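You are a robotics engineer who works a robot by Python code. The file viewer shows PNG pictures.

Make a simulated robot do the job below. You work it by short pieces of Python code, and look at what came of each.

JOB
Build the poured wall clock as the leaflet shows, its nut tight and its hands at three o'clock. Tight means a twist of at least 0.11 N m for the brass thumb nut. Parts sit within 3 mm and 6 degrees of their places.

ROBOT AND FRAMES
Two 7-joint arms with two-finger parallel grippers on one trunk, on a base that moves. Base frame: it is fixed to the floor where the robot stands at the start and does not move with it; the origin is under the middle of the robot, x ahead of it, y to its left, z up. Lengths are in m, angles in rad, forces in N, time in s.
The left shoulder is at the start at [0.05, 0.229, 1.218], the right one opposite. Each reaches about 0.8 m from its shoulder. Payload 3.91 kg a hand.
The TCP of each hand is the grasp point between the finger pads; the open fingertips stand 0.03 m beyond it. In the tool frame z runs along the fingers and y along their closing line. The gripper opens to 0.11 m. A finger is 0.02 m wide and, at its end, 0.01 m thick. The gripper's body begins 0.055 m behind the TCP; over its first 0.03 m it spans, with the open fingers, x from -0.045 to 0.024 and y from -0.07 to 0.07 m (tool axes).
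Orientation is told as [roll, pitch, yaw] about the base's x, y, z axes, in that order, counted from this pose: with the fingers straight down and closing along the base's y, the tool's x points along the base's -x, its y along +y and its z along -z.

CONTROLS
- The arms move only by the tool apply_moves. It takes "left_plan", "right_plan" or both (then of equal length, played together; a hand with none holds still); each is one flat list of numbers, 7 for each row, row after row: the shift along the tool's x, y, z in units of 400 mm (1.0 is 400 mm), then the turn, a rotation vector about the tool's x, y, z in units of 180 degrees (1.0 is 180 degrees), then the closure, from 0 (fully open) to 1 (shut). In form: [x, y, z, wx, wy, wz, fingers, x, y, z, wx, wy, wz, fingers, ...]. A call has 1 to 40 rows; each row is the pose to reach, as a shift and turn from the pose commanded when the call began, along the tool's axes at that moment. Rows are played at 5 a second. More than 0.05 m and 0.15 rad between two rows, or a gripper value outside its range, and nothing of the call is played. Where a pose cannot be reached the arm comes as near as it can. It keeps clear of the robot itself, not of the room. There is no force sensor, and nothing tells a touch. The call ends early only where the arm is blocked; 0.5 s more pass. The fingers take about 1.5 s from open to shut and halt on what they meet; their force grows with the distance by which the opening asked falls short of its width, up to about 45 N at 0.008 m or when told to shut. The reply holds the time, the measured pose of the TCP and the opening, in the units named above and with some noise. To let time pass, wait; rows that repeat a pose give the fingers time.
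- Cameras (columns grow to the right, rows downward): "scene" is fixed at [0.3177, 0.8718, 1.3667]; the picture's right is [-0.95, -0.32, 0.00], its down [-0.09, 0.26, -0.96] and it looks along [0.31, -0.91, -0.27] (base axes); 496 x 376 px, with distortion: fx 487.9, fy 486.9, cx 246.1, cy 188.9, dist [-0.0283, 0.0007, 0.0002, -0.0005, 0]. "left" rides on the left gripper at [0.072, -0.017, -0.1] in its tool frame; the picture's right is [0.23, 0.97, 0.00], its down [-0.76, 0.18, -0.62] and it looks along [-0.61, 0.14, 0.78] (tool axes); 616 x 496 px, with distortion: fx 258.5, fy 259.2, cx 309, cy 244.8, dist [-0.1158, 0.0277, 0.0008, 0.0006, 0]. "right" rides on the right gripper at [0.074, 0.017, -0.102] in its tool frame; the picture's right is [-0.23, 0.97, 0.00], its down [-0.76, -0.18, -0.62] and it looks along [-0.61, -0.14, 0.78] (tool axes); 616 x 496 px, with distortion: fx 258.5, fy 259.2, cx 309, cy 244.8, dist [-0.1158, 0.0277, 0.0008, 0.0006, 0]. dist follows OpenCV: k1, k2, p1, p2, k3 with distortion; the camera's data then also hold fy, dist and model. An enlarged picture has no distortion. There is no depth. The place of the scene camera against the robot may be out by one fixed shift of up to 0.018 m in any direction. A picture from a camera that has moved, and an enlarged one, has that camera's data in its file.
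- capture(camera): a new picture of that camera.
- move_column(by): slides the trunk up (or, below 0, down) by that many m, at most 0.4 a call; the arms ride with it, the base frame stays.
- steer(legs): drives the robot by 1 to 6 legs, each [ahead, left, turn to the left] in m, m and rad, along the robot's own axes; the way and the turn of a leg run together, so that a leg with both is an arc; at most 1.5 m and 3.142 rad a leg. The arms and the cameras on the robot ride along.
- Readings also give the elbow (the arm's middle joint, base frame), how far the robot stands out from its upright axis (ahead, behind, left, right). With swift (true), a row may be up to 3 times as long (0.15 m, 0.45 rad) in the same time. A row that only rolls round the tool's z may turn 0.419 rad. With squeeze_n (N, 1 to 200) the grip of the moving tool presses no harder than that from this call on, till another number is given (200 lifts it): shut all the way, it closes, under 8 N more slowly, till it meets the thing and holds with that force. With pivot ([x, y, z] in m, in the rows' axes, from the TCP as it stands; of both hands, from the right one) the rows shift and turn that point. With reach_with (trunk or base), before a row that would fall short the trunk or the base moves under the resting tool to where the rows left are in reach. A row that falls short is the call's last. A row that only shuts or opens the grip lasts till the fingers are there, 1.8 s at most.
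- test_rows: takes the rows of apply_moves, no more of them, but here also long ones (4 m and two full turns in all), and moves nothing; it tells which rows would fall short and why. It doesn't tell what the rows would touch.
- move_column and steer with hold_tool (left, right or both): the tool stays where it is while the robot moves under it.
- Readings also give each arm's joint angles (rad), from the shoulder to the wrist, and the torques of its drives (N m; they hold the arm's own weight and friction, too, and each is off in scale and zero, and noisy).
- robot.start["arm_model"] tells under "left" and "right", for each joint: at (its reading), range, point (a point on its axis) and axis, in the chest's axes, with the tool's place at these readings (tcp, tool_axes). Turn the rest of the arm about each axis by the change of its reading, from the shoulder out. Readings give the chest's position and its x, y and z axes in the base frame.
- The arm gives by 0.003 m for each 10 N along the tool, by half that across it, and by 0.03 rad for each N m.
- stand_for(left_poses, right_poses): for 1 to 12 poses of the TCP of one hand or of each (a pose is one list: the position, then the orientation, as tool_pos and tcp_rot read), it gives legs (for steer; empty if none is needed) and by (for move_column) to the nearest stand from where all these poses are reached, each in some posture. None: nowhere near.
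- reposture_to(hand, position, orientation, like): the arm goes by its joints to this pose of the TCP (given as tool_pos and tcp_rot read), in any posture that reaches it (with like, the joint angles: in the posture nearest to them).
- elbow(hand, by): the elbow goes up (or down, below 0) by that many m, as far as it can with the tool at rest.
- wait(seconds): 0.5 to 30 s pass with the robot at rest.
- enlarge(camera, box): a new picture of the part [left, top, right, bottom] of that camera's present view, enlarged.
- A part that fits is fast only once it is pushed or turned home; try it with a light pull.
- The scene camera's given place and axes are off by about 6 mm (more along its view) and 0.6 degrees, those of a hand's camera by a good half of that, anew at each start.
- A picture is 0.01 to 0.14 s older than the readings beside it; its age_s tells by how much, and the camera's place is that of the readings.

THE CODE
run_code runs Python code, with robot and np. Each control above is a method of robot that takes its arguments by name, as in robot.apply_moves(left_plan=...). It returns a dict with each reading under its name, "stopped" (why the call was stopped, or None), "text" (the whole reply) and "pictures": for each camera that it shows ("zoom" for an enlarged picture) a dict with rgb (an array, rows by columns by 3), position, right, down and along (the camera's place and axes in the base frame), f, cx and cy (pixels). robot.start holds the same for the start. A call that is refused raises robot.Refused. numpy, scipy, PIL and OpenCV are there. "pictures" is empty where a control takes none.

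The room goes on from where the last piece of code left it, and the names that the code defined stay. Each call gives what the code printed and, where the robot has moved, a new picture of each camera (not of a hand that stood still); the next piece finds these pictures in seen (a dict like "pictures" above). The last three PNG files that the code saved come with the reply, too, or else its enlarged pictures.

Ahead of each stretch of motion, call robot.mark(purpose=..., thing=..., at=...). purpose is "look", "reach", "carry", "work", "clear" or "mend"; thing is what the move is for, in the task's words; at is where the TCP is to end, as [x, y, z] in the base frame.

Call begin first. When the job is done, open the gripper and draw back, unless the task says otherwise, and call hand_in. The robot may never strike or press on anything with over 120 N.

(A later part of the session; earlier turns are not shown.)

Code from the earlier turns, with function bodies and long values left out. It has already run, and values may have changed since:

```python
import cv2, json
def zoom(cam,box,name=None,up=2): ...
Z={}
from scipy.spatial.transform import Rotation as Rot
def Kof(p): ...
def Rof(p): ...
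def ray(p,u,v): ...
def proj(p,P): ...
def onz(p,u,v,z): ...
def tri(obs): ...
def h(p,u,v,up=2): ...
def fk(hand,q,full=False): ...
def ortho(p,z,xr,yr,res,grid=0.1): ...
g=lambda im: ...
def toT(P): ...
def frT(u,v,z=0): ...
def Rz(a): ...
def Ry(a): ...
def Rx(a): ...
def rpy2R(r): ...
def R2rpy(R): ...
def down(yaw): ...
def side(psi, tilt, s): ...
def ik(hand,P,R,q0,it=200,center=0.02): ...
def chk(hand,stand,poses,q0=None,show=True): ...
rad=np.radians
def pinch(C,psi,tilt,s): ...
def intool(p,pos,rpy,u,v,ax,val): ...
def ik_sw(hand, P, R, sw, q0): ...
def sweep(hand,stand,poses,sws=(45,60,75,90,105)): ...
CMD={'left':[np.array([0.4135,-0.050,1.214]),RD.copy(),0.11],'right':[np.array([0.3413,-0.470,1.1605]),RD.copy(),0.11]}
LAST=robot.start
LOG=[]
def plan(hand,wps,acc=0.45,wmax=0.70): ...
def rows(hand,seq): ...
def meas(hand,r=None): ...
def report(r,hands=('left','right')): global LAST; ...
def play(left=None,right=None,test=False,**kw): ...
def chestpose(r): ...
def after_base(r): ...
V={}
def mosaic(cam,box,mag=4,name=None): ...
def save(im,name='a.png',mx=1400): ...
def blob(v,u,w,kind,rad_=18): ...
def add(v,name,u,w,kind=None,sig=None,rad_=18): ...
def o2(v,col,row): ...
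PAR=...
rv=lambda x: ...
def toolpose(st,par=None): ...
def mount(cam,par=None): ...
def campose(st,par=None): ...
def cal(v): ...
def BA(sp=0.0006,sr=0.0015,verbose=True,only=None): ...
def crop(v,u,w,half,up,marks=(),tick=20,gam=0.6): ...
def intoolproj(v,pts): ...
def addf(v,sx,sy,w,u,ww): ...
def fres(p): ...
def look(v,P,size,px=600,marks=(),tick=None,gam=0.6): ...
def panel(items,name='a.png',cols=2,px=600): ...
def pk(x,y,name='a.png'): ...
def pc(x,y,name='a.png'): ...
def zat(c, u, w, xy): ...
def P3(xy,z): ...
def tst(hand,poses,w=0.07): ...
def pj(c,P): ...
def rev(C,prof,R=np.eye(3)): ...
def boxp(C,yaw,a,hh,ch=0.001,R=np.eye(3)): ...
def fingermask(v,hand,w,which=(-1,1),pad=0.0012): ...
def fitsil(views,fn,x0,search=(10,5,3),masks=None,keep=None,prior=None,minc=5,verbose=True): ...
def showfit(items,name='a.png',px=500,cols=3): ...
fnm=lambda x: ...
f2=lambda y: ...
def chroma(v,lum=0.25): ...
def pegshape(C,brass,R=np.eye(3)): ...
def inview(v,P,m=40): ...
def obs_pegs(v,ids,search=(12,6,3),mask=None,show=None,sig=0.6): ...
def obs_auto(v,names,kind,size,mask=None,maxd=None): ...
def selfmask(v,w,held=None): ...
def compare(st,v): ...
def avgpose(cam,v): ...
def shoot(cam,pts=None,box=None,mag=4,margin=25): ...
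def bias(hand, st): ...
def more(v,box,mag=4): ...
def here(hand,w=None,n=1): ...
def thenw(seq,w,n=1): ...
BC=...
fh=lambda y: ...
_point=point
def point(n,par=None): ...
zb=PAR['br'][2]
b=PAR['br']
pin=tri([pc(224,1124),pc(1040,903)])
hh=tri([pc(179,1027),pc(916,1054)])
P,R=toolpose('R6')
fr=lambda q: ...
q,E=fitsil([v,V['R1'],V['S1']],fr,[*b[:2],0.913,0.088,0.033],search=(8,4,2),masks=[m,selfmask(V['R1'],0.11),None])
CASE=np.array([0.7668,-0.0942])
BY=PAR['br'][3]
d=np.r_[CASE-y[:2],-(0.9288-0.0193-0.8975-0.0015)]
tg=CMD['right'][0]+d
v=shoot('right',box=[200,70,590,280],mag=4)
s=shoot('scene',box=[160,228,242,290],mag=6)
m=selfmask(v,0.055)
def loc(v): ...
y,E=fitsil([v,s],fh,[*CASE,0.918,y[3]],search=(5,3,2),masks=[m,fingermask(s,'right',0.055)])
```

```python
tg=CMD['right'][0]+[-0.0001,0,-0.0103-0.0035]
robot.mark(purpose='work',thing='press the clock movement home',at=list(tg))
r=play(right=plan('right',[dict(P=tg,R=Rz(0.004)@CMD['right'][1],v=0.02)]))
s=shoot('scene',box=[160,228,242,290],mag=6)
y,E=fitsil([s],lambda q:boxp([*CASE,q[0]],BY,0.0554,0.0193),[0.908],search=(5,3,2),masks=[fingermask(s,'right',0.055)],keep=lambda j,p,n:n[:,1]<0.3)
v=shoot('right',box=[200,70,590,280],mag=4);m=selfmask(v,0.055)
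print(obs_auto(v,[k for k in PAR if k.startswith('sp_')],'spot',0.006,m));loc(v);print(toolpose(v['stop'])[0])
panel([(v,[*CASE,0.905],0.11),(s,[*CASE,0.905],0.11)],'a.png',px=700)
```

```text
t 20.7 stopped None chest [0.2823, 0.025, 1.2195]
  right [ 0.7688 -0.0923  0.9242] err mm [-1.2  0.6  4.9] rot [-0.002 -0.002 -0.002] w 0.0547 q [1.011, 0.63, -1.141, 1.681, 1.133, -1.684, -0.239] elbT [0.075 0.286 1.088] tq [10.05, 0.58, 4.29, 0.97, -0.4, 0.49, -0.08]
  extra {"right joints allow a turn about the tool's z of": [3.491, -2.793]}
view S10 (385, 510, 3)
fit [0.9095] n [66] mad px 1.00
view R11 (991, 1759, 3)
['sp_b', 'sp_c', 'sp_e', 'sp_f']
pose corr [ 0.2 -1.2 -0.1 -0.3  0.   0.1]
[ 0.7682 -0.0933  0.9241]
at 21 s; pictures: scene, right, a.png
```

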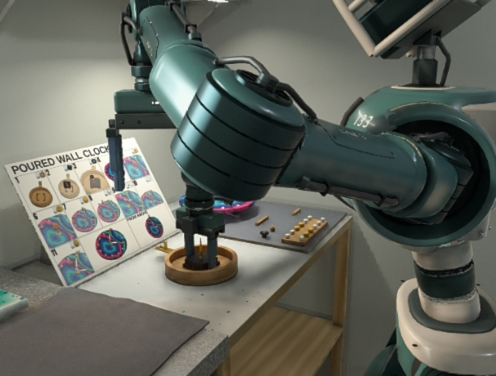

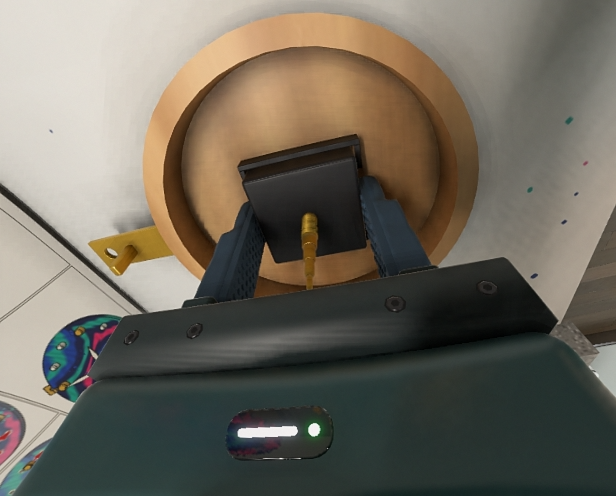

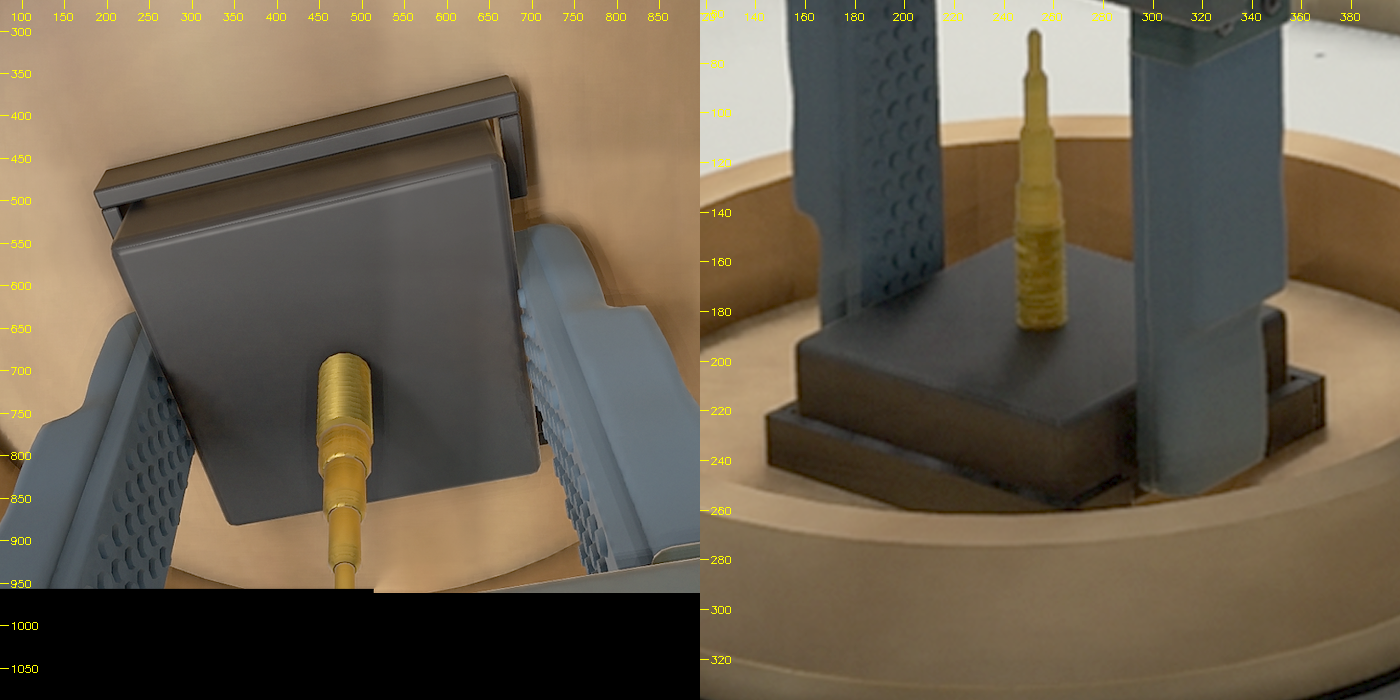

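```python
def force(hand,free,now=None):
    now=now or LAST;q=np.array(now[hand+'_joint angles']);c,A=chestpose(now);p,T,pts,axs=fk(hand,q,True)
    J=np.vstack([np.cross(axs,p-pts).T,axs.T]);d=np.array(free[hand+'_joint torques'])-np.array(now[hand+'_joint torques']);sg=np.array([.4,.4,.25,.25,.08,.08,.05])
    Wm=np.vstack([J.T/sg[:,None],np.diag([1/50,1/50,1/50,1/0.3,1/0.3,1/0.3])]);f=np.linalg.lstsq(Wm,np.r_[d/sg,np.zeros(6)],rcond=None)[0]
    return np.round(A@f[:3],1),np.round(A@f[3:],2)
print('force on tool',force('right',LOG[-2]))
q,E=fitsil([s],lambda q:rev([q[0],q[1],0.9107],[(0.0853,0),(0.0853,-0.0324)]),CASE,search=(4,2),masks=[fingermask(s,'right',0.055)],keep=lambda j,p,n:n[:,1]>-0.6)
q,E=fitsil([V['S9']],lambda q:rev([q[0],q[1],0.9107],[(0.0853,0),(0.0853,-0.0324)]),CASE,search=(4,2),keep=lambda j,p,n:n[:,1]>-0.6)
P,R=toolpose(v['stop']);y,E=fitsil([v],lambda y:boxp(y[:3],y[3],0.0554,0.0193),[*(P+R@[0,0,0.0142]),BY+np.pi/2],search=(5,3,2),masks=[m],keep=lambda j,p,n:n[:,1]>-0.3);print(R.T@(y[:3]-P))
for p in [(94,191),(519,89)]: print(Rz(-BY)@(onz(*pc(*p),zb)-P3(CASE,zb)))
print('tip',zat(*pc(1034,30),y[:2]),'base',zat(*pc(1042,322),y[:2]))
print('floor',zat(*pc(768,464),point('br_fl')),zat(*pc(1326,424),point('br_nr')),'top',zat(*pc(766,413),point('br_fl')),zat(*pc(1325,373),point('br_nr')))
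print(LAST['chest axes'],LOG[-2]['chest axes'])
```

```text
force on tool (array([-4.6, -2.5,  8.9]), array([ 0.22, -0.38, -0.11]))
fit [ 0.7677 -0.0942] n [159] mad px 0.19
fit [ 0.7669 -0.0943] n [159] mad px 0.20
fit [ 0.7683 -0.0933  0.9089  1.2712] n [95] mad px 0.63
[-0.0001 -0.0001  0.0152]
[ 0.0321 -0.0304  0.    ]
[-0.0306 -0.0311  0.    ]
tip (np.float64(0.9585), 0.0006) base (np.float64(0.9098), 0.0004)
floor (np.float64(0.889), -0.0008) (np.float64(0.8893), -0.0009) top (np.float64(0.8976), -0.0008) (np.float64(0.898), -0.0009)
[[0.9941, 0.1081, 0.0009], [-0.1081, 0.9941, -0.0001], [-0.0009, 0.0, 1.0]] [[0.9941, 0.1081, 0.0], [-0.1081, 0.9941, 0.0], [0.0, 0.0, 1.0]]
at 21 s; pictures: none, as the robot has not moved
```

```python
FREE=LOG[-2]
tg=CMD['right'][0]+[-0.0025,-0.0015,-0.004]
r=play(right=plan('right',[dict(P=tg,v=0.015)])+[(tg,CMD['right'][1],0.0)])
print('force on tool',force('right',FREE))
s=shoot('scene',box=[160,228,242,290],mag=6)
def casefit(s,mask=None):
    q,E=fitsil([s],lambda q:rev([q[0],q[1],q[2]],[(0.0853,0),(0.0853,-0.0324)]),[*CASE,0.9107],search=(6,3,2),masks=[mask],keep=lambda j,p,n:n[:,1]>-0.6,prior=[1,1e-3,1]);return q
casefit(s)
panel([(V['S10'],[*CASE,0.925],0.085),(s,[*CASE,0.925],0.085)],'a.png',px=700)
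```

```text
t 21.4 stopped None chest [0.2824, 0.0254, 1.2195]
  right [ 0.7678 -0.0929  0.9232] err mm [0.3 1.5 7.9] rot [ 0.001 -0.    -0.002] w 0.0547 q [1.005, 0.634, -1.14, 1.682, 1.133, -1.681, -0.243] elbT [0.076 0.286 1.087] tq [6.46, 2.12, 1.63, 1.43, -0.06, -0.26, 0.01]
  extra {"right joints allow a turn about the tool's z of": [3.491, -2.793]}
force on tool (array([ 2.4,  0.6, 13.8]), array([ 0.11,  0.23, -0.03]))
view S12 (385, 510, 3)
fit [ 0.7698 -0.0985  0.9083] n [159] mad px 0.25
at 21 s; pictures: scene, a.png
```

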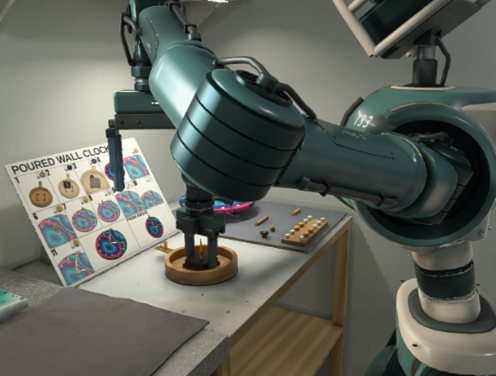

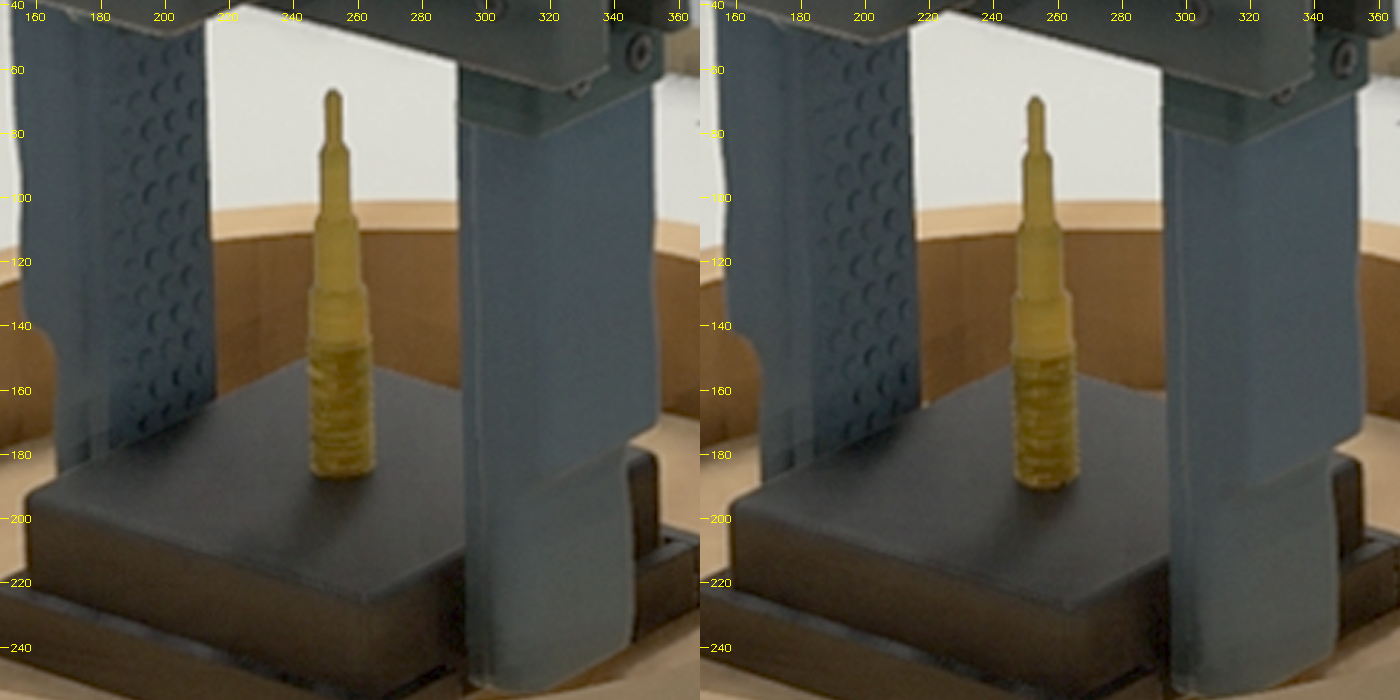

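```python
def shift(a,b,P,size):
    # image shift of the patch about P from view a to view b (same camera pose), in mm right/up
    out=[]
    for vv in(a,b):
        c=cal(vv);u,w=pj(c,P)[0];dep=(np.array(P)-c['position'])@c['along'];sx,sy=[int(x/dep*c['f']*2) for x in size]
        M=np.array([[4,0,-4*u+sx],[0,4,-4*w+sy]]);im=cv2.warpAffine(vv['rgb'],M,(2*sx,2*sy),flags=cv2.INTER_CUBIC).astype(np.float32);im=np.log(im+8);out.append(im)
    k=int(0.004/dep*c['f']*4);t=out[0][k:-k,k:-k];rr=cv2.matchTemplate(out[1],t,cv2.TM_CCOEFF_NORMED);_,mx,_,l=cv2.minMaxLoc(rr)
    return np.round(np.array([l[0]-k,k-l[1]])/4*dep/c['f']*1000,2),round(mx,2)
s0=s;print('sank before',shift(V['S10'],s0,[*CASE,0.935],(0.022,0.06)))
tg=CMD['right'][0]+[-0.0004,-0.0005,-0.003]
r=play(right=plan('right',[dict(P=tg,v=0.015)])+[(tg,CMD['right'][1],0.0)]);print('force on tool',force('right',FREE))
s1=shoot('scene',box=[160,228,242,290],mag=6);print('sank now',shift(s0,s1,[*CASE,0.935],(0.022,0.06)),'pin',shift(s0,s1,[0.88,-0.129,0.91],(0.03,0.04)))
```

```text
sank before (array([ 0.39, -0.48]), 0.98)
t 22.1 stopped None chest [0.2824, 0.0258, 1.2193]
  right [ 0.7678 -0.093   0.9232] err mm [ 0.7  1.9 10.9] rot [ 0.004 -0.005  0.001] w 0.0547 q [1.005, 0.635, -1.14, 1.682, 1.133, -1.679, -0.243] elbT [0.076 0.286 1.087] tq [4.17, 3.32, 0.26, 0.09, -0.1, -0.48, -0.07]
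  extra {"right joints allow a turn about the tool's z of": [3.491, -2.793]}
force on tool (array([ 1.5,  2.8, 19.1]), array([-0.08, -0.  , -0.11]))
view S13 (385, 510, 3)
sank now (array([0., 0.]), 1.0) pin (array([0., 0.]), 1.0)
at 22 s; pictures: scene, 169_zoom.png
```

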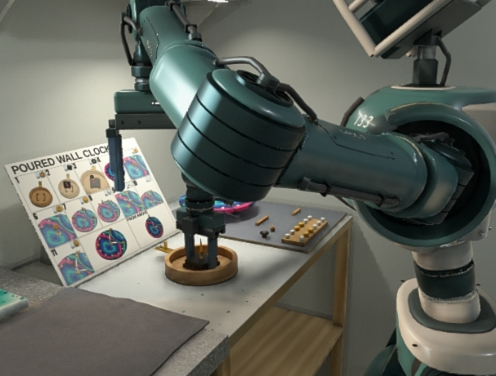

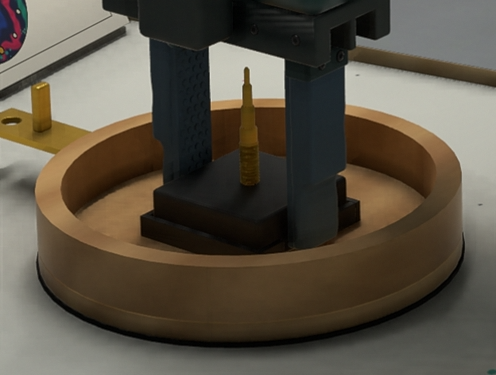

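```python
tg=np.array([0.7706,-0.0926,0.9255])
robot.mark(purpose='work',thing='light pull on the clock movement',at=list(tg))
r=play(right=plan('right',[dict(P=tg,v=0.025)]));print('force on tool',force('right',FREE))
s2=shoot('scene',box=[160,228,242,290],mag=6);print('shaft',shift(s1,s2,[*CASE,0.94],(0.018,0.05)),'pin',shift(s1,s2,[0.88,-0.129,0.91],(0.03,0.04)),'case front',shift(s1,s2,[0.74,-0.012,0.895],(0.06,0.045)))
```

```text
t 23.2 stopped None chest [0.2831, 0.0248, 1.2201]
  right [ 0.7692 -0.0944  0.9246] err mm [-1.4 -1.8 -0.9] rot [-0.004  0.    -0.001] w 0.0547 q [1.011, 0.635, -1.138, 1.684, 1.136, -1.689, -0.243] elbT [0.077 0.284 1.086] tq [15.33, 0.57, 7.24, 2.89, -0.05, -0.05, -0.03]
  extra {"right joints allow a turn about the tool's z of": [3.491, -2.793]}
force on tool (array([-1.6, -1.4, -4.7]), array([ 0.31, -0.4 , -0.07]))
view S14 (385, 510, 3)
shaft (array([-0.19,  2.12]), 0.99) pin (array([0.31, 1.75]), 0.92) case front (array([-0.9 ,  1.81]), 0.97)
at 23 s; pictures: scene, 172_zoom.png
```

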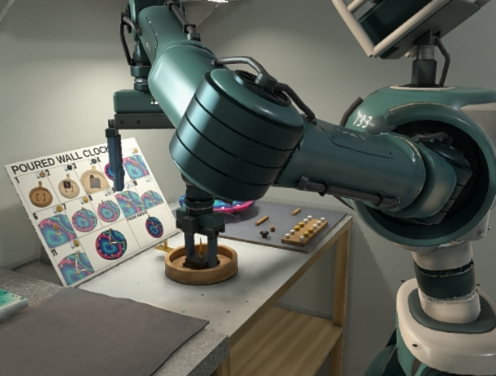

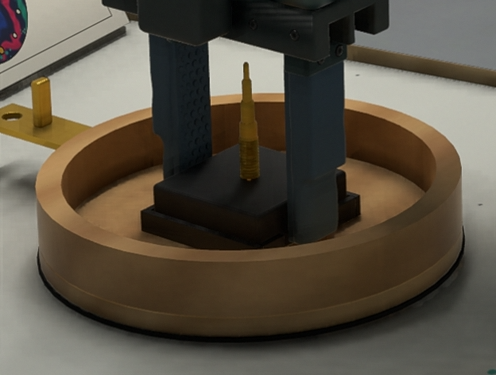

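```python
fw=lambda q:rev(q[:3],[(q[3],0),(q[3],-q[4])])
RW,E=fitsil([V['R1'],V['S1'],V['S4']],fw,[0.683,-0.3227,0.9025,0.013,0.003],search=(5,3,2))
showfit([(vv,fw(RW),e) for vv,e in zip([V['R1'],V['S1'],V['S4']],E)],'a.png')
fitsil([V['R1']],lambda q:rev([q[0],q[1],RW[2]],[(q[2],0)]),[*RW[:2],0.0045],search=(1.5,1))
P=CMD['right'][0].copy();Rk=CMD['right'][1]
robot.mark(purpose='clear',thing='clock movement',at=list(P+[0,0,0.07]))
sq=thenw(plan('right',[dict(P=P-[0.0005,-0.0005,0.003],v=0.015)]),0.068)
r=play(right=sq)
bP=np.array([0.003,0.001,0.0003])
hv=P3(RW[:2],RW[2]+0.03+0.012)+bP
robot.mark(purpose='reach',thing='rubber washer',at=list(hv-[0,0,0.015]))
sq=plan('right',[dict(P=P3(P,1.0),r=0.012,v=0.15),dict(P=P3(hv,0.995),w=0.04,r=0.04),dict(P=hv,v=0.1)])
t_=play(right=sq,test=True)
if 'every row' in t_['text']: r=play(right=sq)
```

```text
fit [ 0.6829 -0.3225  0.9025  0.0124  0.0027] n [179, 90, 90] mad px 0.03
fit [ 0.683  -0.3224  0.0044] n [63] mad px 0.14
t 24.0 stopped None chest [0.2829, 0.0249, 1.2203]
  right [ 0.7671 -0.094   0.9241] err mm [-3.  -1.9  1.6] rot [-0.001 -0.003  0.002] w 0.0678 q [1.005, 0.635, -1.138, 1.686, 1.133, -1.684, -0.241] elbT [0.076 0.287 1.09 ] tq [13.49, 0.79, 5.61, 2.28, -0.07, -0.08, 0.01]
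  extra {"right joints allow a turn about the tool's z of": [3.491, -2.793]}
12 rows: every row is in reach
t 26.9 stopped None chest [0.2829, 0.0249, 1.2202]
  right [ 0.6853 -0.3245  0.9461] err mm [-0.6 -3.   1.3] rot [-0.002  0.004  0.004] w 0.0405 q [0.803, 1.424, -1.023, 2.009, 1.388, -1.428, -0.599] elbT [-0.056  0.11   1.183] tq [6.94, 6.24, 6.21, 1.02, -0.15, 0.06, -0.01]
  extra {"right joints allow a turn about the tool's z of": [3.491, -2.269]}
at 27 s; pictures: scene, right, a.png
```

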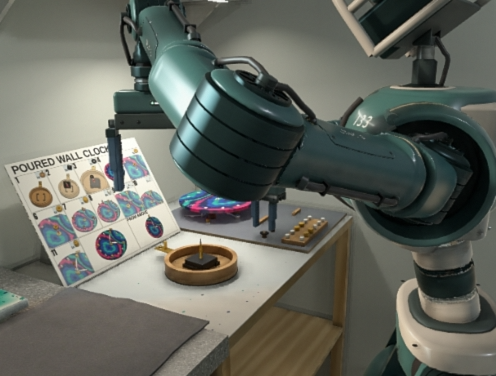

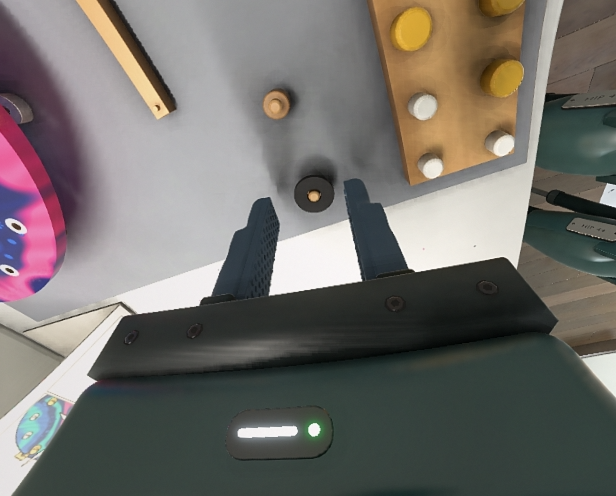

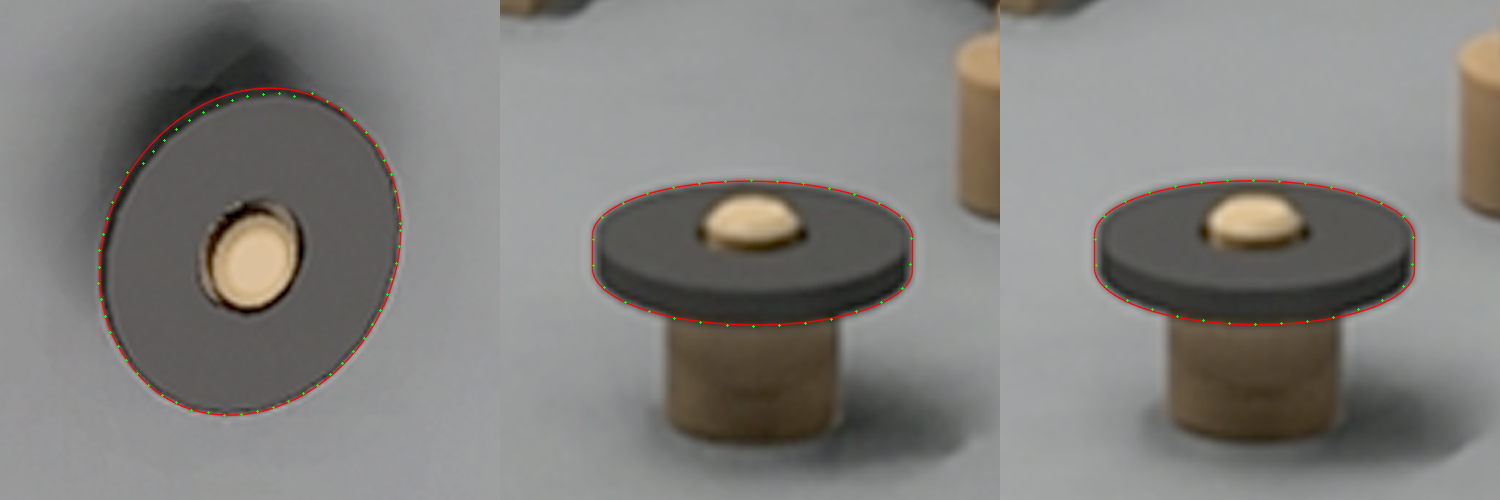

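```python
v=shoot('right',box=[220,0,560,290],mag=4);vb=more(v,[0,70,110,310],4);m=selfmask(v,0.04)
s=shoot('scene',box=[160,205,300,290],mag=6)
obs_pegs(v,[0,1,6,7,8],(14,6,3),m,'b.png',sig=0.8)
print(obs_auto(v,['sp_l','sp_m','sp_n'],'spot',0.005,m),obs_auto(vb,['d0_%d'%i for i in range(13)],'ring',0.011))
BA(sp=0.0008,sr=0.0012);compare(v['stop'],v)
RW,E=fitsil([v,V['R1'],V['S1']],fw,RW,search=(8,3,2));P,R=toolpose(v['stop']);print('in tool',R.T@(RW[:3]-P),np.degrees(R2rpy(R)))
showfit([(v,fw(RW),E[0])],'a.png')
save(g(vb['rgb']),'c.png')
```

```text
view R15 (1331, 1573, 3)
view S16 (519, 855, 3)
['sp_m', 'sp_n'] []
m_left [ 6.9 -3.6 -6.7 -0.8 -5.6  2.1] +- [0.5 0.2 0.8 1.  1.1 1. ]
m_right [-1.6 -0.   2.   3.2 -2.7  0.9] +- [0.4 0.2 0.8 0.7 0.8 0.9]
m_scene [ 7.   1.4 -5.8 -8.3 -8.4 -0.2] +- [1.  1.1 1.1 0.3 0.4 0.8]
zt [879.] +- [0.8]
d0 [ 889.2 -494.6  932.   550.6] +- [0.5 0.5 0.8 0.9]
dr [97.8] +- [0.1]
rack [ 574.7 -301.4  911.1 -146.9   34.    40. ] +- [0.4 0.3 0.8 0.9 0.  0.1]
pad [ 9.8  0.6 30. ] +- [0.1 0.3 0.3]
br [ 766.5  -93.9  897.9 -304.8   62.1] +- [0.4 0.4 0.8 2.2 0.1]
L0 n 34 rms sig 0.50 mm 0.13 [-0.3  0.5  0.4 -0.3 -0.1  0.3]
L2 n 12 rms sig 0.14 mm 0.03 [-0.1 -0.2 -0.2 -0.2  0.1  0.5]
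R0 n 11 rms sig 0.32 mm 0.06 [-0.   0.4 -0.6  0.1  0.   0. ]
R1 n 34 rms sig 0.78 mm 0.15 [-0.6 -0.4  0.   0.2  0.1 -0.2]
R11 n 4 rms sig 0.12 mm 0.01 [ 0.1 -0.9 -0.2 -0.2 -0.   0.2]
R15 n 7 rms sig 0.93 mm 0.08 [ 0.4 -0.4  0.2 -1.   0.5 -1. ]
R3 n 15 rms sig 1.02 mm 0.11 [ 0.2  0.1  0.   0.6 -1.3  0.3]
R5 n 13 rms sig 0.74 mm 0.08 [-0.   0.3  0.1  0.2 -0.2 -0.6]
R6 n 7 rms sig 0.39 mm 0.05 [ 0.2  0.5  0.2 -0.4 -0.1  1. ]
R8 n 5 rms sig 0.05 mm 0.00 [ 0.1  0.2 -0.1  0.1 -0.1  0.1]
S n 45 rms sig 0.47 mm 0.09 [0. 0. 0. 0. 0. 0.]
bad []
R15 reading  [-0.4  0.4 -0.2] [ 1.  -0.5  1. ]
R15 cmd      [ 1.2  3.2 -1.3] [ 3.6 -5.4 -1.3]
R15 cam      [-0.8  0.6 -0.8] [-0.1 -1.1  0.1]
R15 fk       [-1.   0.5  0.1] [1.4 1.1 0.4]
fit [ 0.6829 -0.3223  0.903   0.0124  0.0029] n [260, 179, 91] mad px 0.25
in tool [-0.002   0.0024  0.0431] [ 0.2331  0.289  73.09  ]
at 27 s; pictures: b.png, a.png, c.png
```

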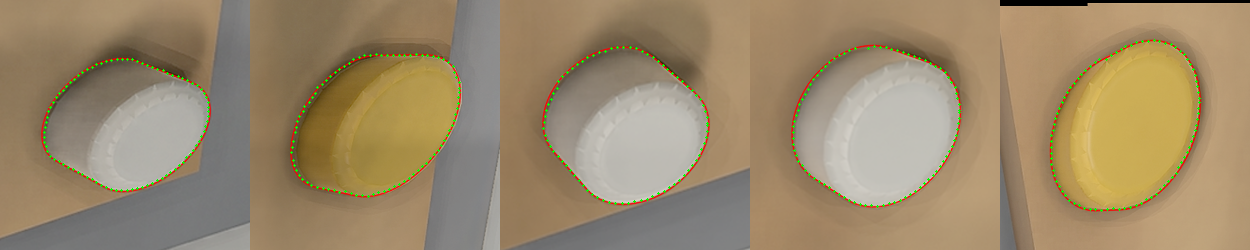

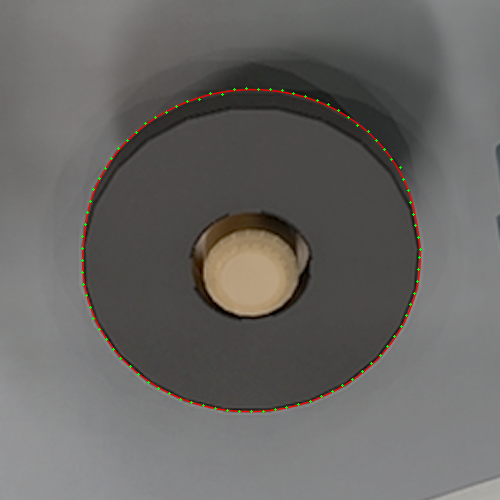

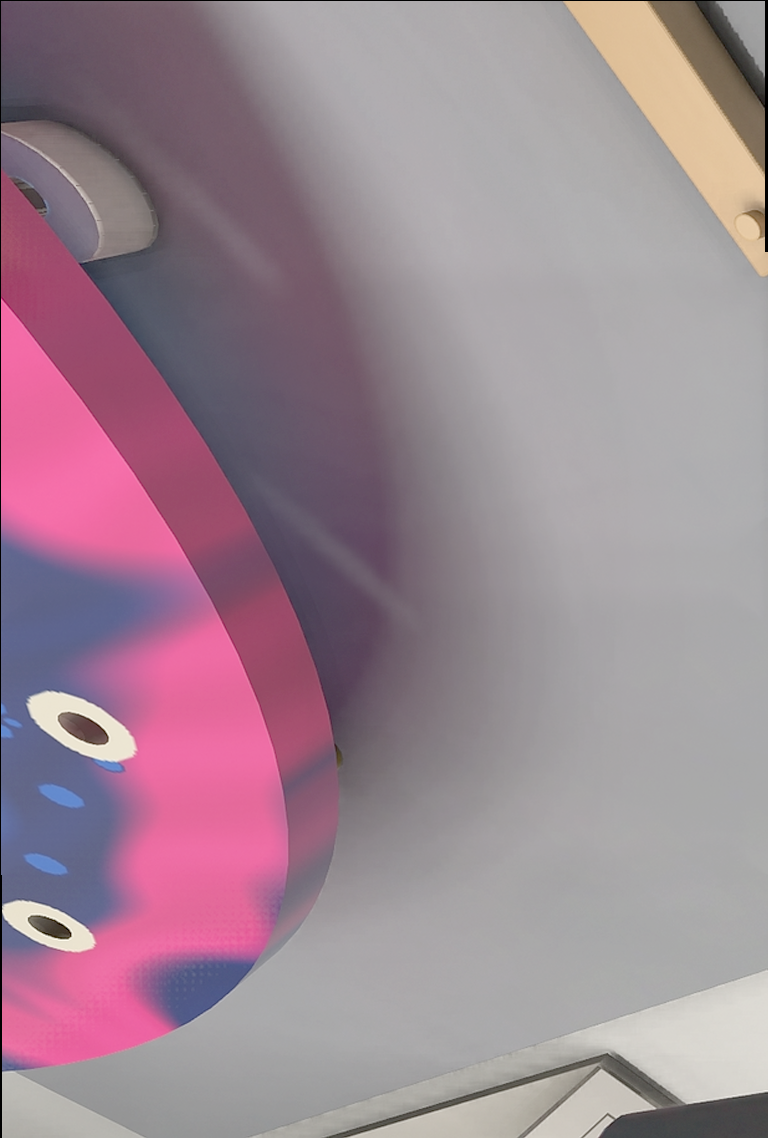

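```python
def aim(hand,st,P,R=None):
    # command that brings the true tool to P (and R), from the bias seen at stop st
    bP,bR=bias(hand,st);return np.array(P)+bP,(CMD[hand][1] if R is None else bR@R)
YW=rad(72.5)
tg,Rt=aim('right',v['stop'],P3(RW[:2],RW[2]-RW[4]+0.03),down(YW))
robot.mark(purpose='reach',thing='rubber washer',at=list(tg))
r=play(right=thenw(plan('right',[dict(P=tg,R=Rt,w=0.034,v=0.05)]),0.0),squeeze_n=12)
if 0.021<r['right_grip_width']<0.027:
    hv=P3(CASE,0.9585+0.004+0.03)+[0.0035,0.0015,0]
    robot.mark(purpose='carry',thing='rubber washer onto the shaft',at=list(P3(CASE,0.939)))
    r=play(right=plan('right',[dict(P=P3(tg,0.975),r=0.03,v=0.1),dict(P=P3(hv-[0.012,0.035,0],1.005),r=0.025),dict(P=hv,R=down(YW),v=0.08)]))
    v=shoot('right',box=[80,50,580,290],mag=4);s=shoot('scene',box=[160,205,242,290],mag=6);save(g(v['rgb']),'a.png');save(g(s['rgb']),'b.png')
```

```text
t 28.8 stopped None chest [0.2829, 0.0249, 1.2202]
  right [ 0.6815 -0.3194  0.9292] err mm [-2.5 -0.3  0.4] rot [-0.003 -0.004  0.003] w 0.024 q [0.77, 1.417, -1.042, 2.014, 1.349, -1.372, -0.571] elbT [-0.057  0.112  1.178] tq [6.45, 6.89, 6.03, 1.52, -0.11, 0.04, 0.02]
  extra {"right joints allow a turn about the tool's z of": [3.491, -2.443]}
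t 31.5 stopped None chest [0.2824, 0.0246, 1.2217]
  right [ 0.767  -0.0928  0.9935] err mm [-3.3 -0.1  1. ] rot [ 0.003 -0.007 -0.   ] w 0.0239 q [1.115, 0.641, -1.089, 1.742, 1.234, -1.813, -0.187] elbT [0.089 0.288 1.115] tq [13.09, 1.16, 6.38, 2.31, -0.06, 0.03, 0.01]
  extra {"right joints allow a turn about the tool's z of": [3.142, -2.793]}
view R17 (1119, 2278, 3)
view S18 (519, 510, 3)
at 31 s; pictures: scene, right, a.png, b.png
```

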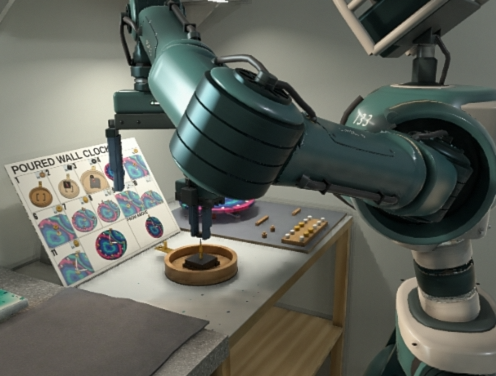

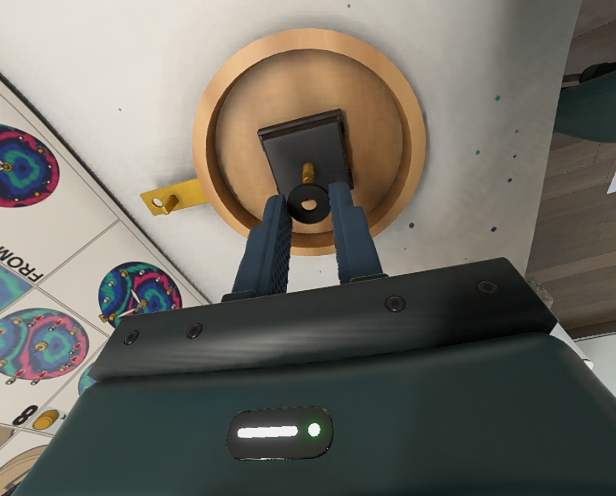

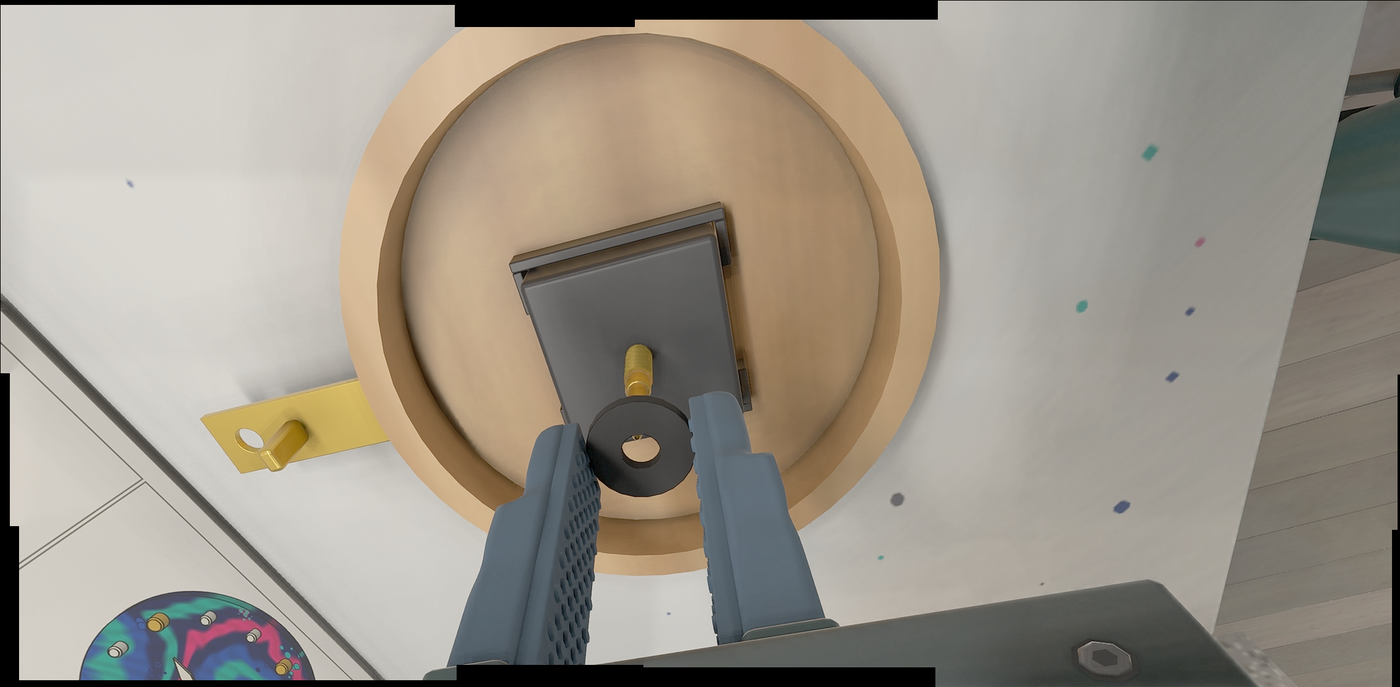

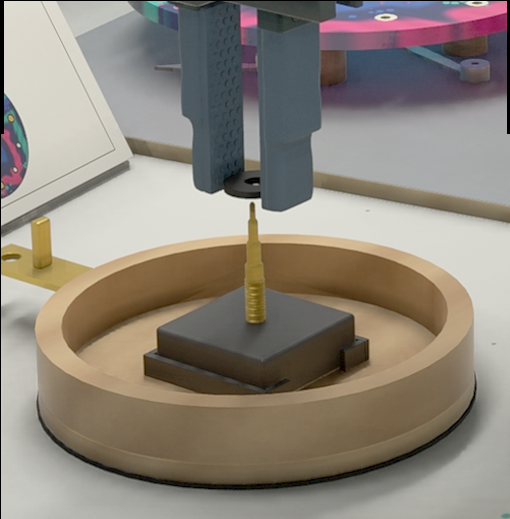

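```python
SPOTS=[k for k in PAR if k.startswith('sp_')]
m=selfmask(v,0.024);print(obs_auto(v,SPOTS,'spot',0.006,m));BA(sp=0.0008,sr=0.0012,verbose=False);print(PAR['e_'+v['stop']],PAR['zt'])
P,R=toolpose(v['stop'])
W1,E1=fitsil([v,s],lambda q:rev(q[:3],[(0.0124,0),(0.0124,-0.0029)]),P+R@[0,0,0.027],search=(8,4,2),masks=[m,fingermask(s,'right',0.024)]);print('in tool',R.T@(W1-P))
cv2.circle(m,tuple(pj(cal(v),W1)[0].astype(int)),110,1,-1)
y,E2=fitsil([v,s],lambda y:boxp(y[:3],y[3],0.0554,0.010),[*CASE,0.9085,BY],search=(6,3,2),masks=[m,None],keep=lambda j,p,n:(n[:,1]>-0.5) if j==0 else (n[:,1]<0.3))
q,E3=fitsil([v,s],lambda q:rev([q[0],q[1],y[2]],[(0.0039,0),(0.0039,0.016)]),y[:2],search=(5,3,2),keep=lambda j,p,n:(n[:,1]<0.3) if j==0 else (n[:,1]>-0.2))
showfit([(v,rev(W1,[(0.0124,0),(0.0124,-0.0029)]),E1[0]),(v,boxp(y[:3],y[3],0.0554,0.01),E2[0]),(v,rev([*q,y[2]],[(0.0039,0),(0.0039,0.016)]),E3[0]),(s,rev(W1,[(0.0124,0),(0.0124,-0.0029)]),E1[1]),(s,boxp(y[:3],y[3],0.0554,0.01),E2[1]),(s,rev([*q,y[2]],[(0.0039,0),(0.0039,0.016)]),E3[1])],'a.png')
print('washer-shaft',1000*(W1[:2]-q),np.degrees(R2rpy(R)))
```

```text
['sp_a', 'sp_b', 'sp_c', 'sp_d', 'sp_e', 'sp_f', 'sp_g', 'sp_i']
[ 0.0001  0.0001  0.0001  0.0001  0.0002 -0.0001] [0.879]
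fit [ 0.7666 -0.0947  0.9667] n [149, 21] mad px 0.23
in tool [ 0.0016 -0.      0.0256]
fit [ 0.768  -0.0942  0.9088 -0.3093] n [110, 140] mad px 0.24
fit [ 0.7682 -0.094 ] n [102, 67] mad px 0.30
washer-shaft [-1.6154 -0.7027] [-0.3469 -0.085  72.5385]
at 31 s; pictures: a.png
```

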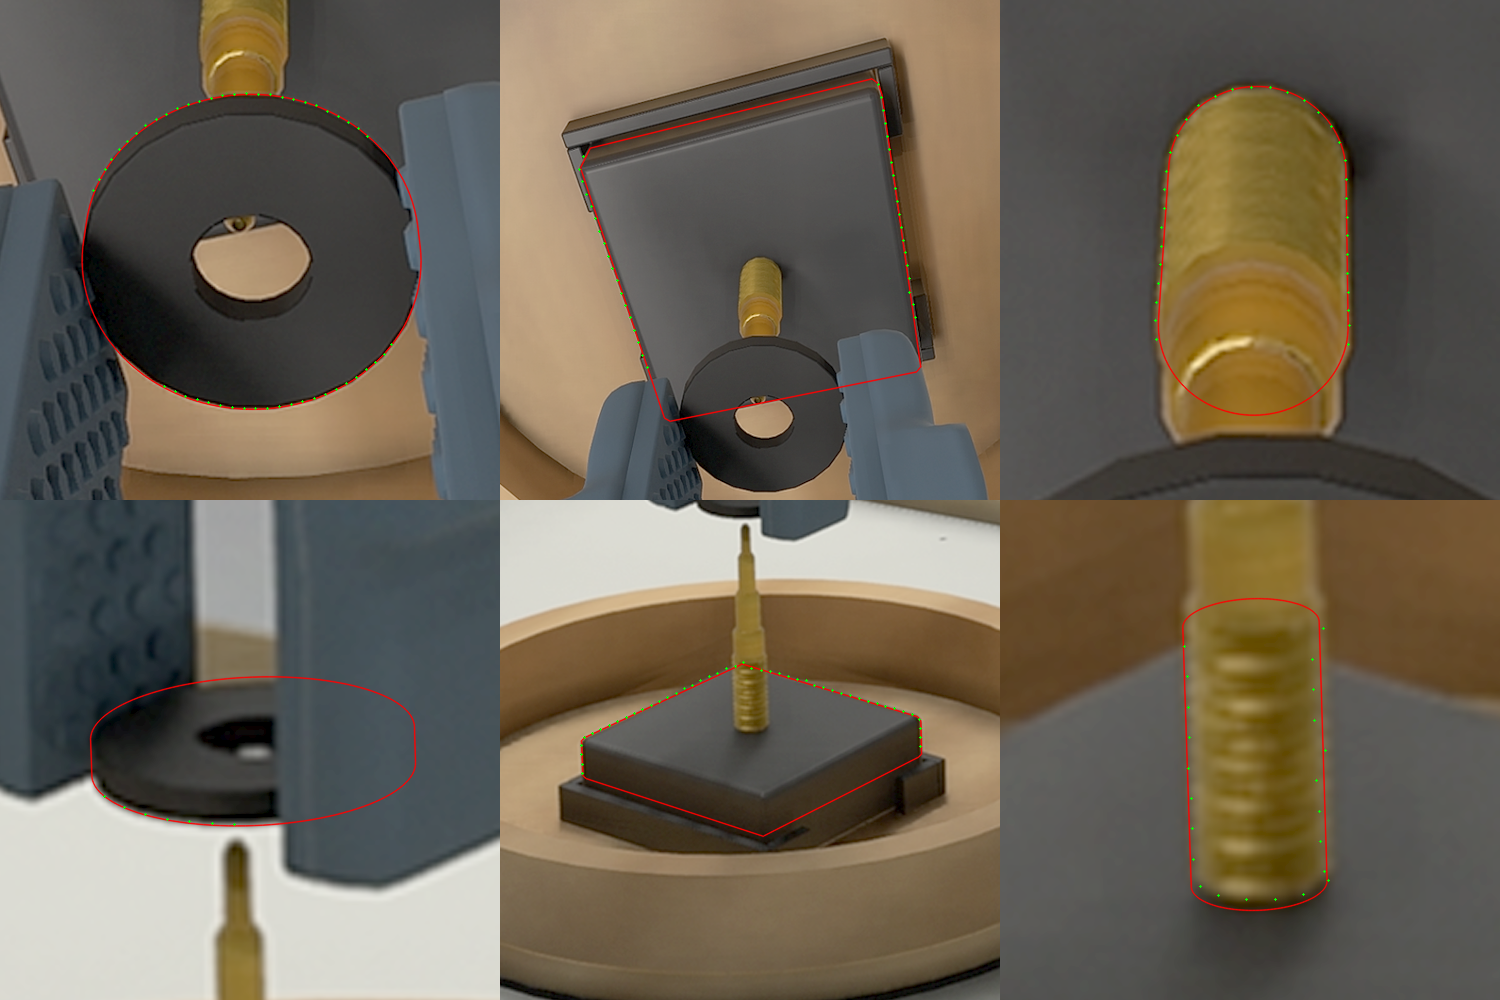

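```python
CASE=np.array([0.7681,-0.0941]);BY=-0.3093;ZBOX=0.9087
d=np.r_[CASE-W1[:2],ZBOX+0.0195+0.0029-W1[2]]
tg=CMD['right'][0]+d
r=play(right=plan('right',[dict(P=tg-[0,0,d[2]*0.7],v=0.05,r=0.005),dict(P=tg,v=0.05)]))
v=shoot('right',box=[230,90,580,280],mag=4);s=shoot('scene',box=[160,215,242,277],mag=6)
m=selfmask(v,0.024);print(obs_auto(v,SPOTS,'spot',0.006,m));loc(v);P,R=toolpose(v['stop'])
fwt=lambda q:rev(q[:3],[(0.0124,0),(0.0124,-0.0029)],Rot.from_rotvec(R[:,1]*q[3]).as_matrix())
W2,E1=fitsil([v,s],fwt,[*(P+R@[0.0016,0,0.0256]),0],search=(5,3,2),masks=[m,fingermask(s,'right',0.024,pad=0)],minc=3);print('in tool',R.T@(W2[:3]-P),'off',1000*(W2[:2]-CASE))
showfit([(v,fwt(W2),E1[0]),(s,fwt(W2),E1[1])],'a.png',px=600)
```

```text
t 32.8 stopped None chest [0.2834, 0.0248, 1.2191]
  right [ 0.7687 -0.0916  0.956 ] err mm [-3.1  0.5 -0.9] rot [ 0.003 -0.007  0.002] w 0.0239 q [1.084, 0.646, -1.147, 1.716, 1.197, -1.73, -0.202] elbT [0.085 0.282 1.105] tq [13.39, 0.94, 6.29, 2.04, -0.14, 0.05, 0.01]
  extra {"right joints allow a turn about the tool's z of": [3.316, -2.793]}
view R19 (900, 1569, 3)
view S20 (385, 509, 3)
['sp_a', 'sp_b', 'sp_c', 'sp_d', 'sp_e', 'sp_f']
pose corr [ 0.  -0.4 -0.  -0.   0.2 -0. ]
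fit [ 0.7683 -0.0944  0.9301 -0.0178] n [149, 33] mad px 0.26
in tool [ 0.0016 -0.      0.0257] off [ 0.1747 -0.3337]
at 33 s; pictures: scene, right, a.png
```

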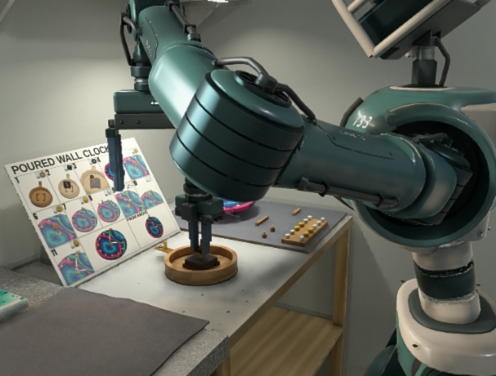

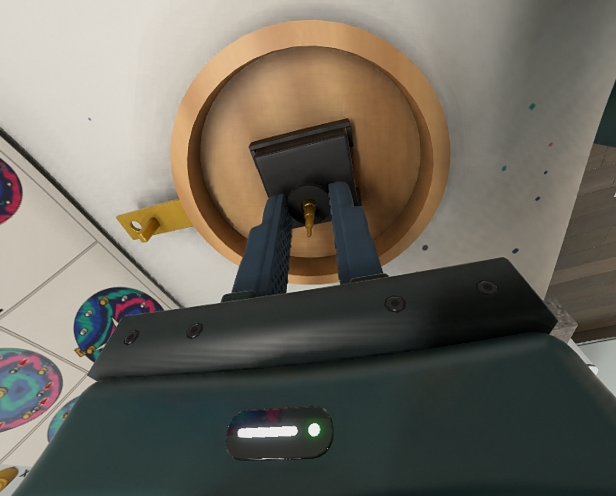

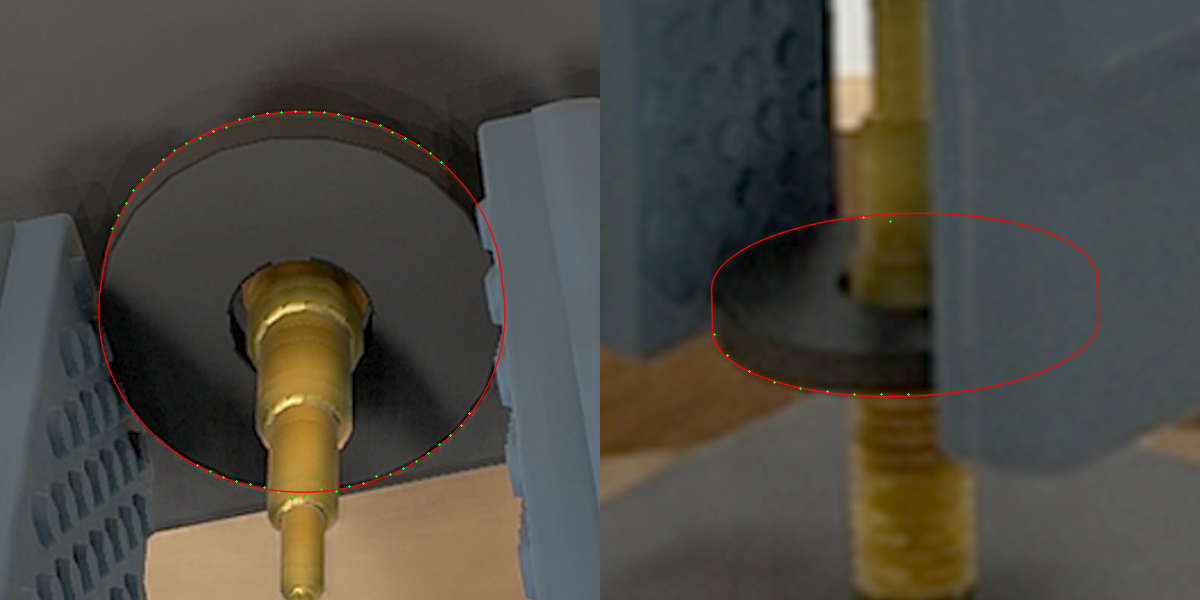

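```python
tg=CMD['right'][0]+[-0.0002,0.0003,-(W2[2]+0.0257-0.03-ZBOX)+0.0002]
FREE=LAST
r=play(right=plan('right',[dict(P=tg,v=0.025)]));print(force('right',FREE))
s=shoot('scene',box=[160,215,242,277],mag=6)
if r['right_tool_pos'][2]<0.9415:
    robot.mark(purpose='clear',thing='rubber washer',at=list(tg+[0,0,0.06]))
    r=play(right=here('right',0.033))
s2=shoot('scene',box=[160,215,242,277],mag=6)
panel([(s,[*CASE,0.915],0.06),(s2,[*CASE,0.915],0.06)],'a.png')
Z['p2']['stop']='S';it=[]
fd=lambda q:rev(q[:3],[(q[3],0),(q[3],-q[4])])
DD,E=fitsil([Z['p2'],V['R1'],V['R15b']],fd,[*PAR['d0'][:3],0.118,0.009],search=(6,3,2),masks=[None,selfmask(V['R1'],0.11),None],prior=[3e-4,3e-4,3e-4,1,1]);it+=[(Z['p2'],fd(DD),E[0]),(V['R1'],fd(DD),E[1])]
showfit(it,'b.png',px=600)
ZM=0.888
for n,(x0,x1,yb) in dict(A=(391,486,497),B=(680,770,438),cap=(362,411,537),hub1=(303,364,473),hub2=(716,775,491)).items():
    c=cal(Z['p2']);f_=onz(*h(c,(x0+x1)/2,yb),ZM);dep=(f_-c['position'])@c['along'];dia=(x1-x0)/2/c['f']*dep;dd=(f_-c['position'])[:2];p=f_[:2]+dd/np.linalg.norm(dd)*dia/2
    print(n,p,'dia',round(dia,4),'polar',np.linalg.norm(p-DD[:2]).round(4),np.degrees(np.arctan2(*(p-DD[:2])[::-1])).round(1))
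```

```text
t 33.9 stopped None chest [0.2833, 0.0248, 1.2192]
  right [ 0.7697 -0.0915  0.9408] err mm [-1.9  0.3  0.9] rot [ 0.003 -0.007  0.002] w 0.0239 q [1.059, 0.642, -1.159, 1.696, 1.175, -1.698, -0.215] elbT [0.083 0.286 1.099] tq [13.2, 1.07, 5.76, 2.15, -0.05, 0.0, -0.03]
  extra {"right joints allow a turn about the tool's z of": [3.316, -2.793]}
(array([0.8, 0.2, 0.8]), array([-0.01,  0.05, -0.04]))
view S21 (385, 509, 3)
t 34.5 stopped None chest [0.2834, 0.0248, 1.2191]
  right [ 0.7699 -0.0915  0.9407] err mm [-1.7  0.3  0.8] rot [-0.002  0.002  0.001] w 0.033 q [1.061, 0.639, -1.159, 1.691, 1.178, -1.702, -0.216] elbT [0.083 0.286 1.099] tq [12.77, 1.6, 6.41, 2.33, -0.14, 0.05, 0.02]
  extra {"right joints allow a turn about the tool's z of": [3.316, -2.793]}
view S22 (385, 509, 3)
fit [ 0.8893 -0.4945  0.932   0.1198  0.0091] n [260, 131, 15] mad px 0.03
A [ 0.8826 -0.435 ] dia 0.0239 polar 0.0599 96.4
B [ 0.8297 -0.5021] dia 0.0233 polar 0.0601 -172.7
cap [ 0.8806 -0.3971] dia 0.0121 polar 0.0978 95.1
hub1 [ 0.914  -0.4406] dia 0.0155 polar 0.0593 65.4
hub2 [ 0.8086 -0.4592] dia 0.0149 polar 0.0881 156.4
at 35 s; pictures: scene, right, a.png, b.png
```

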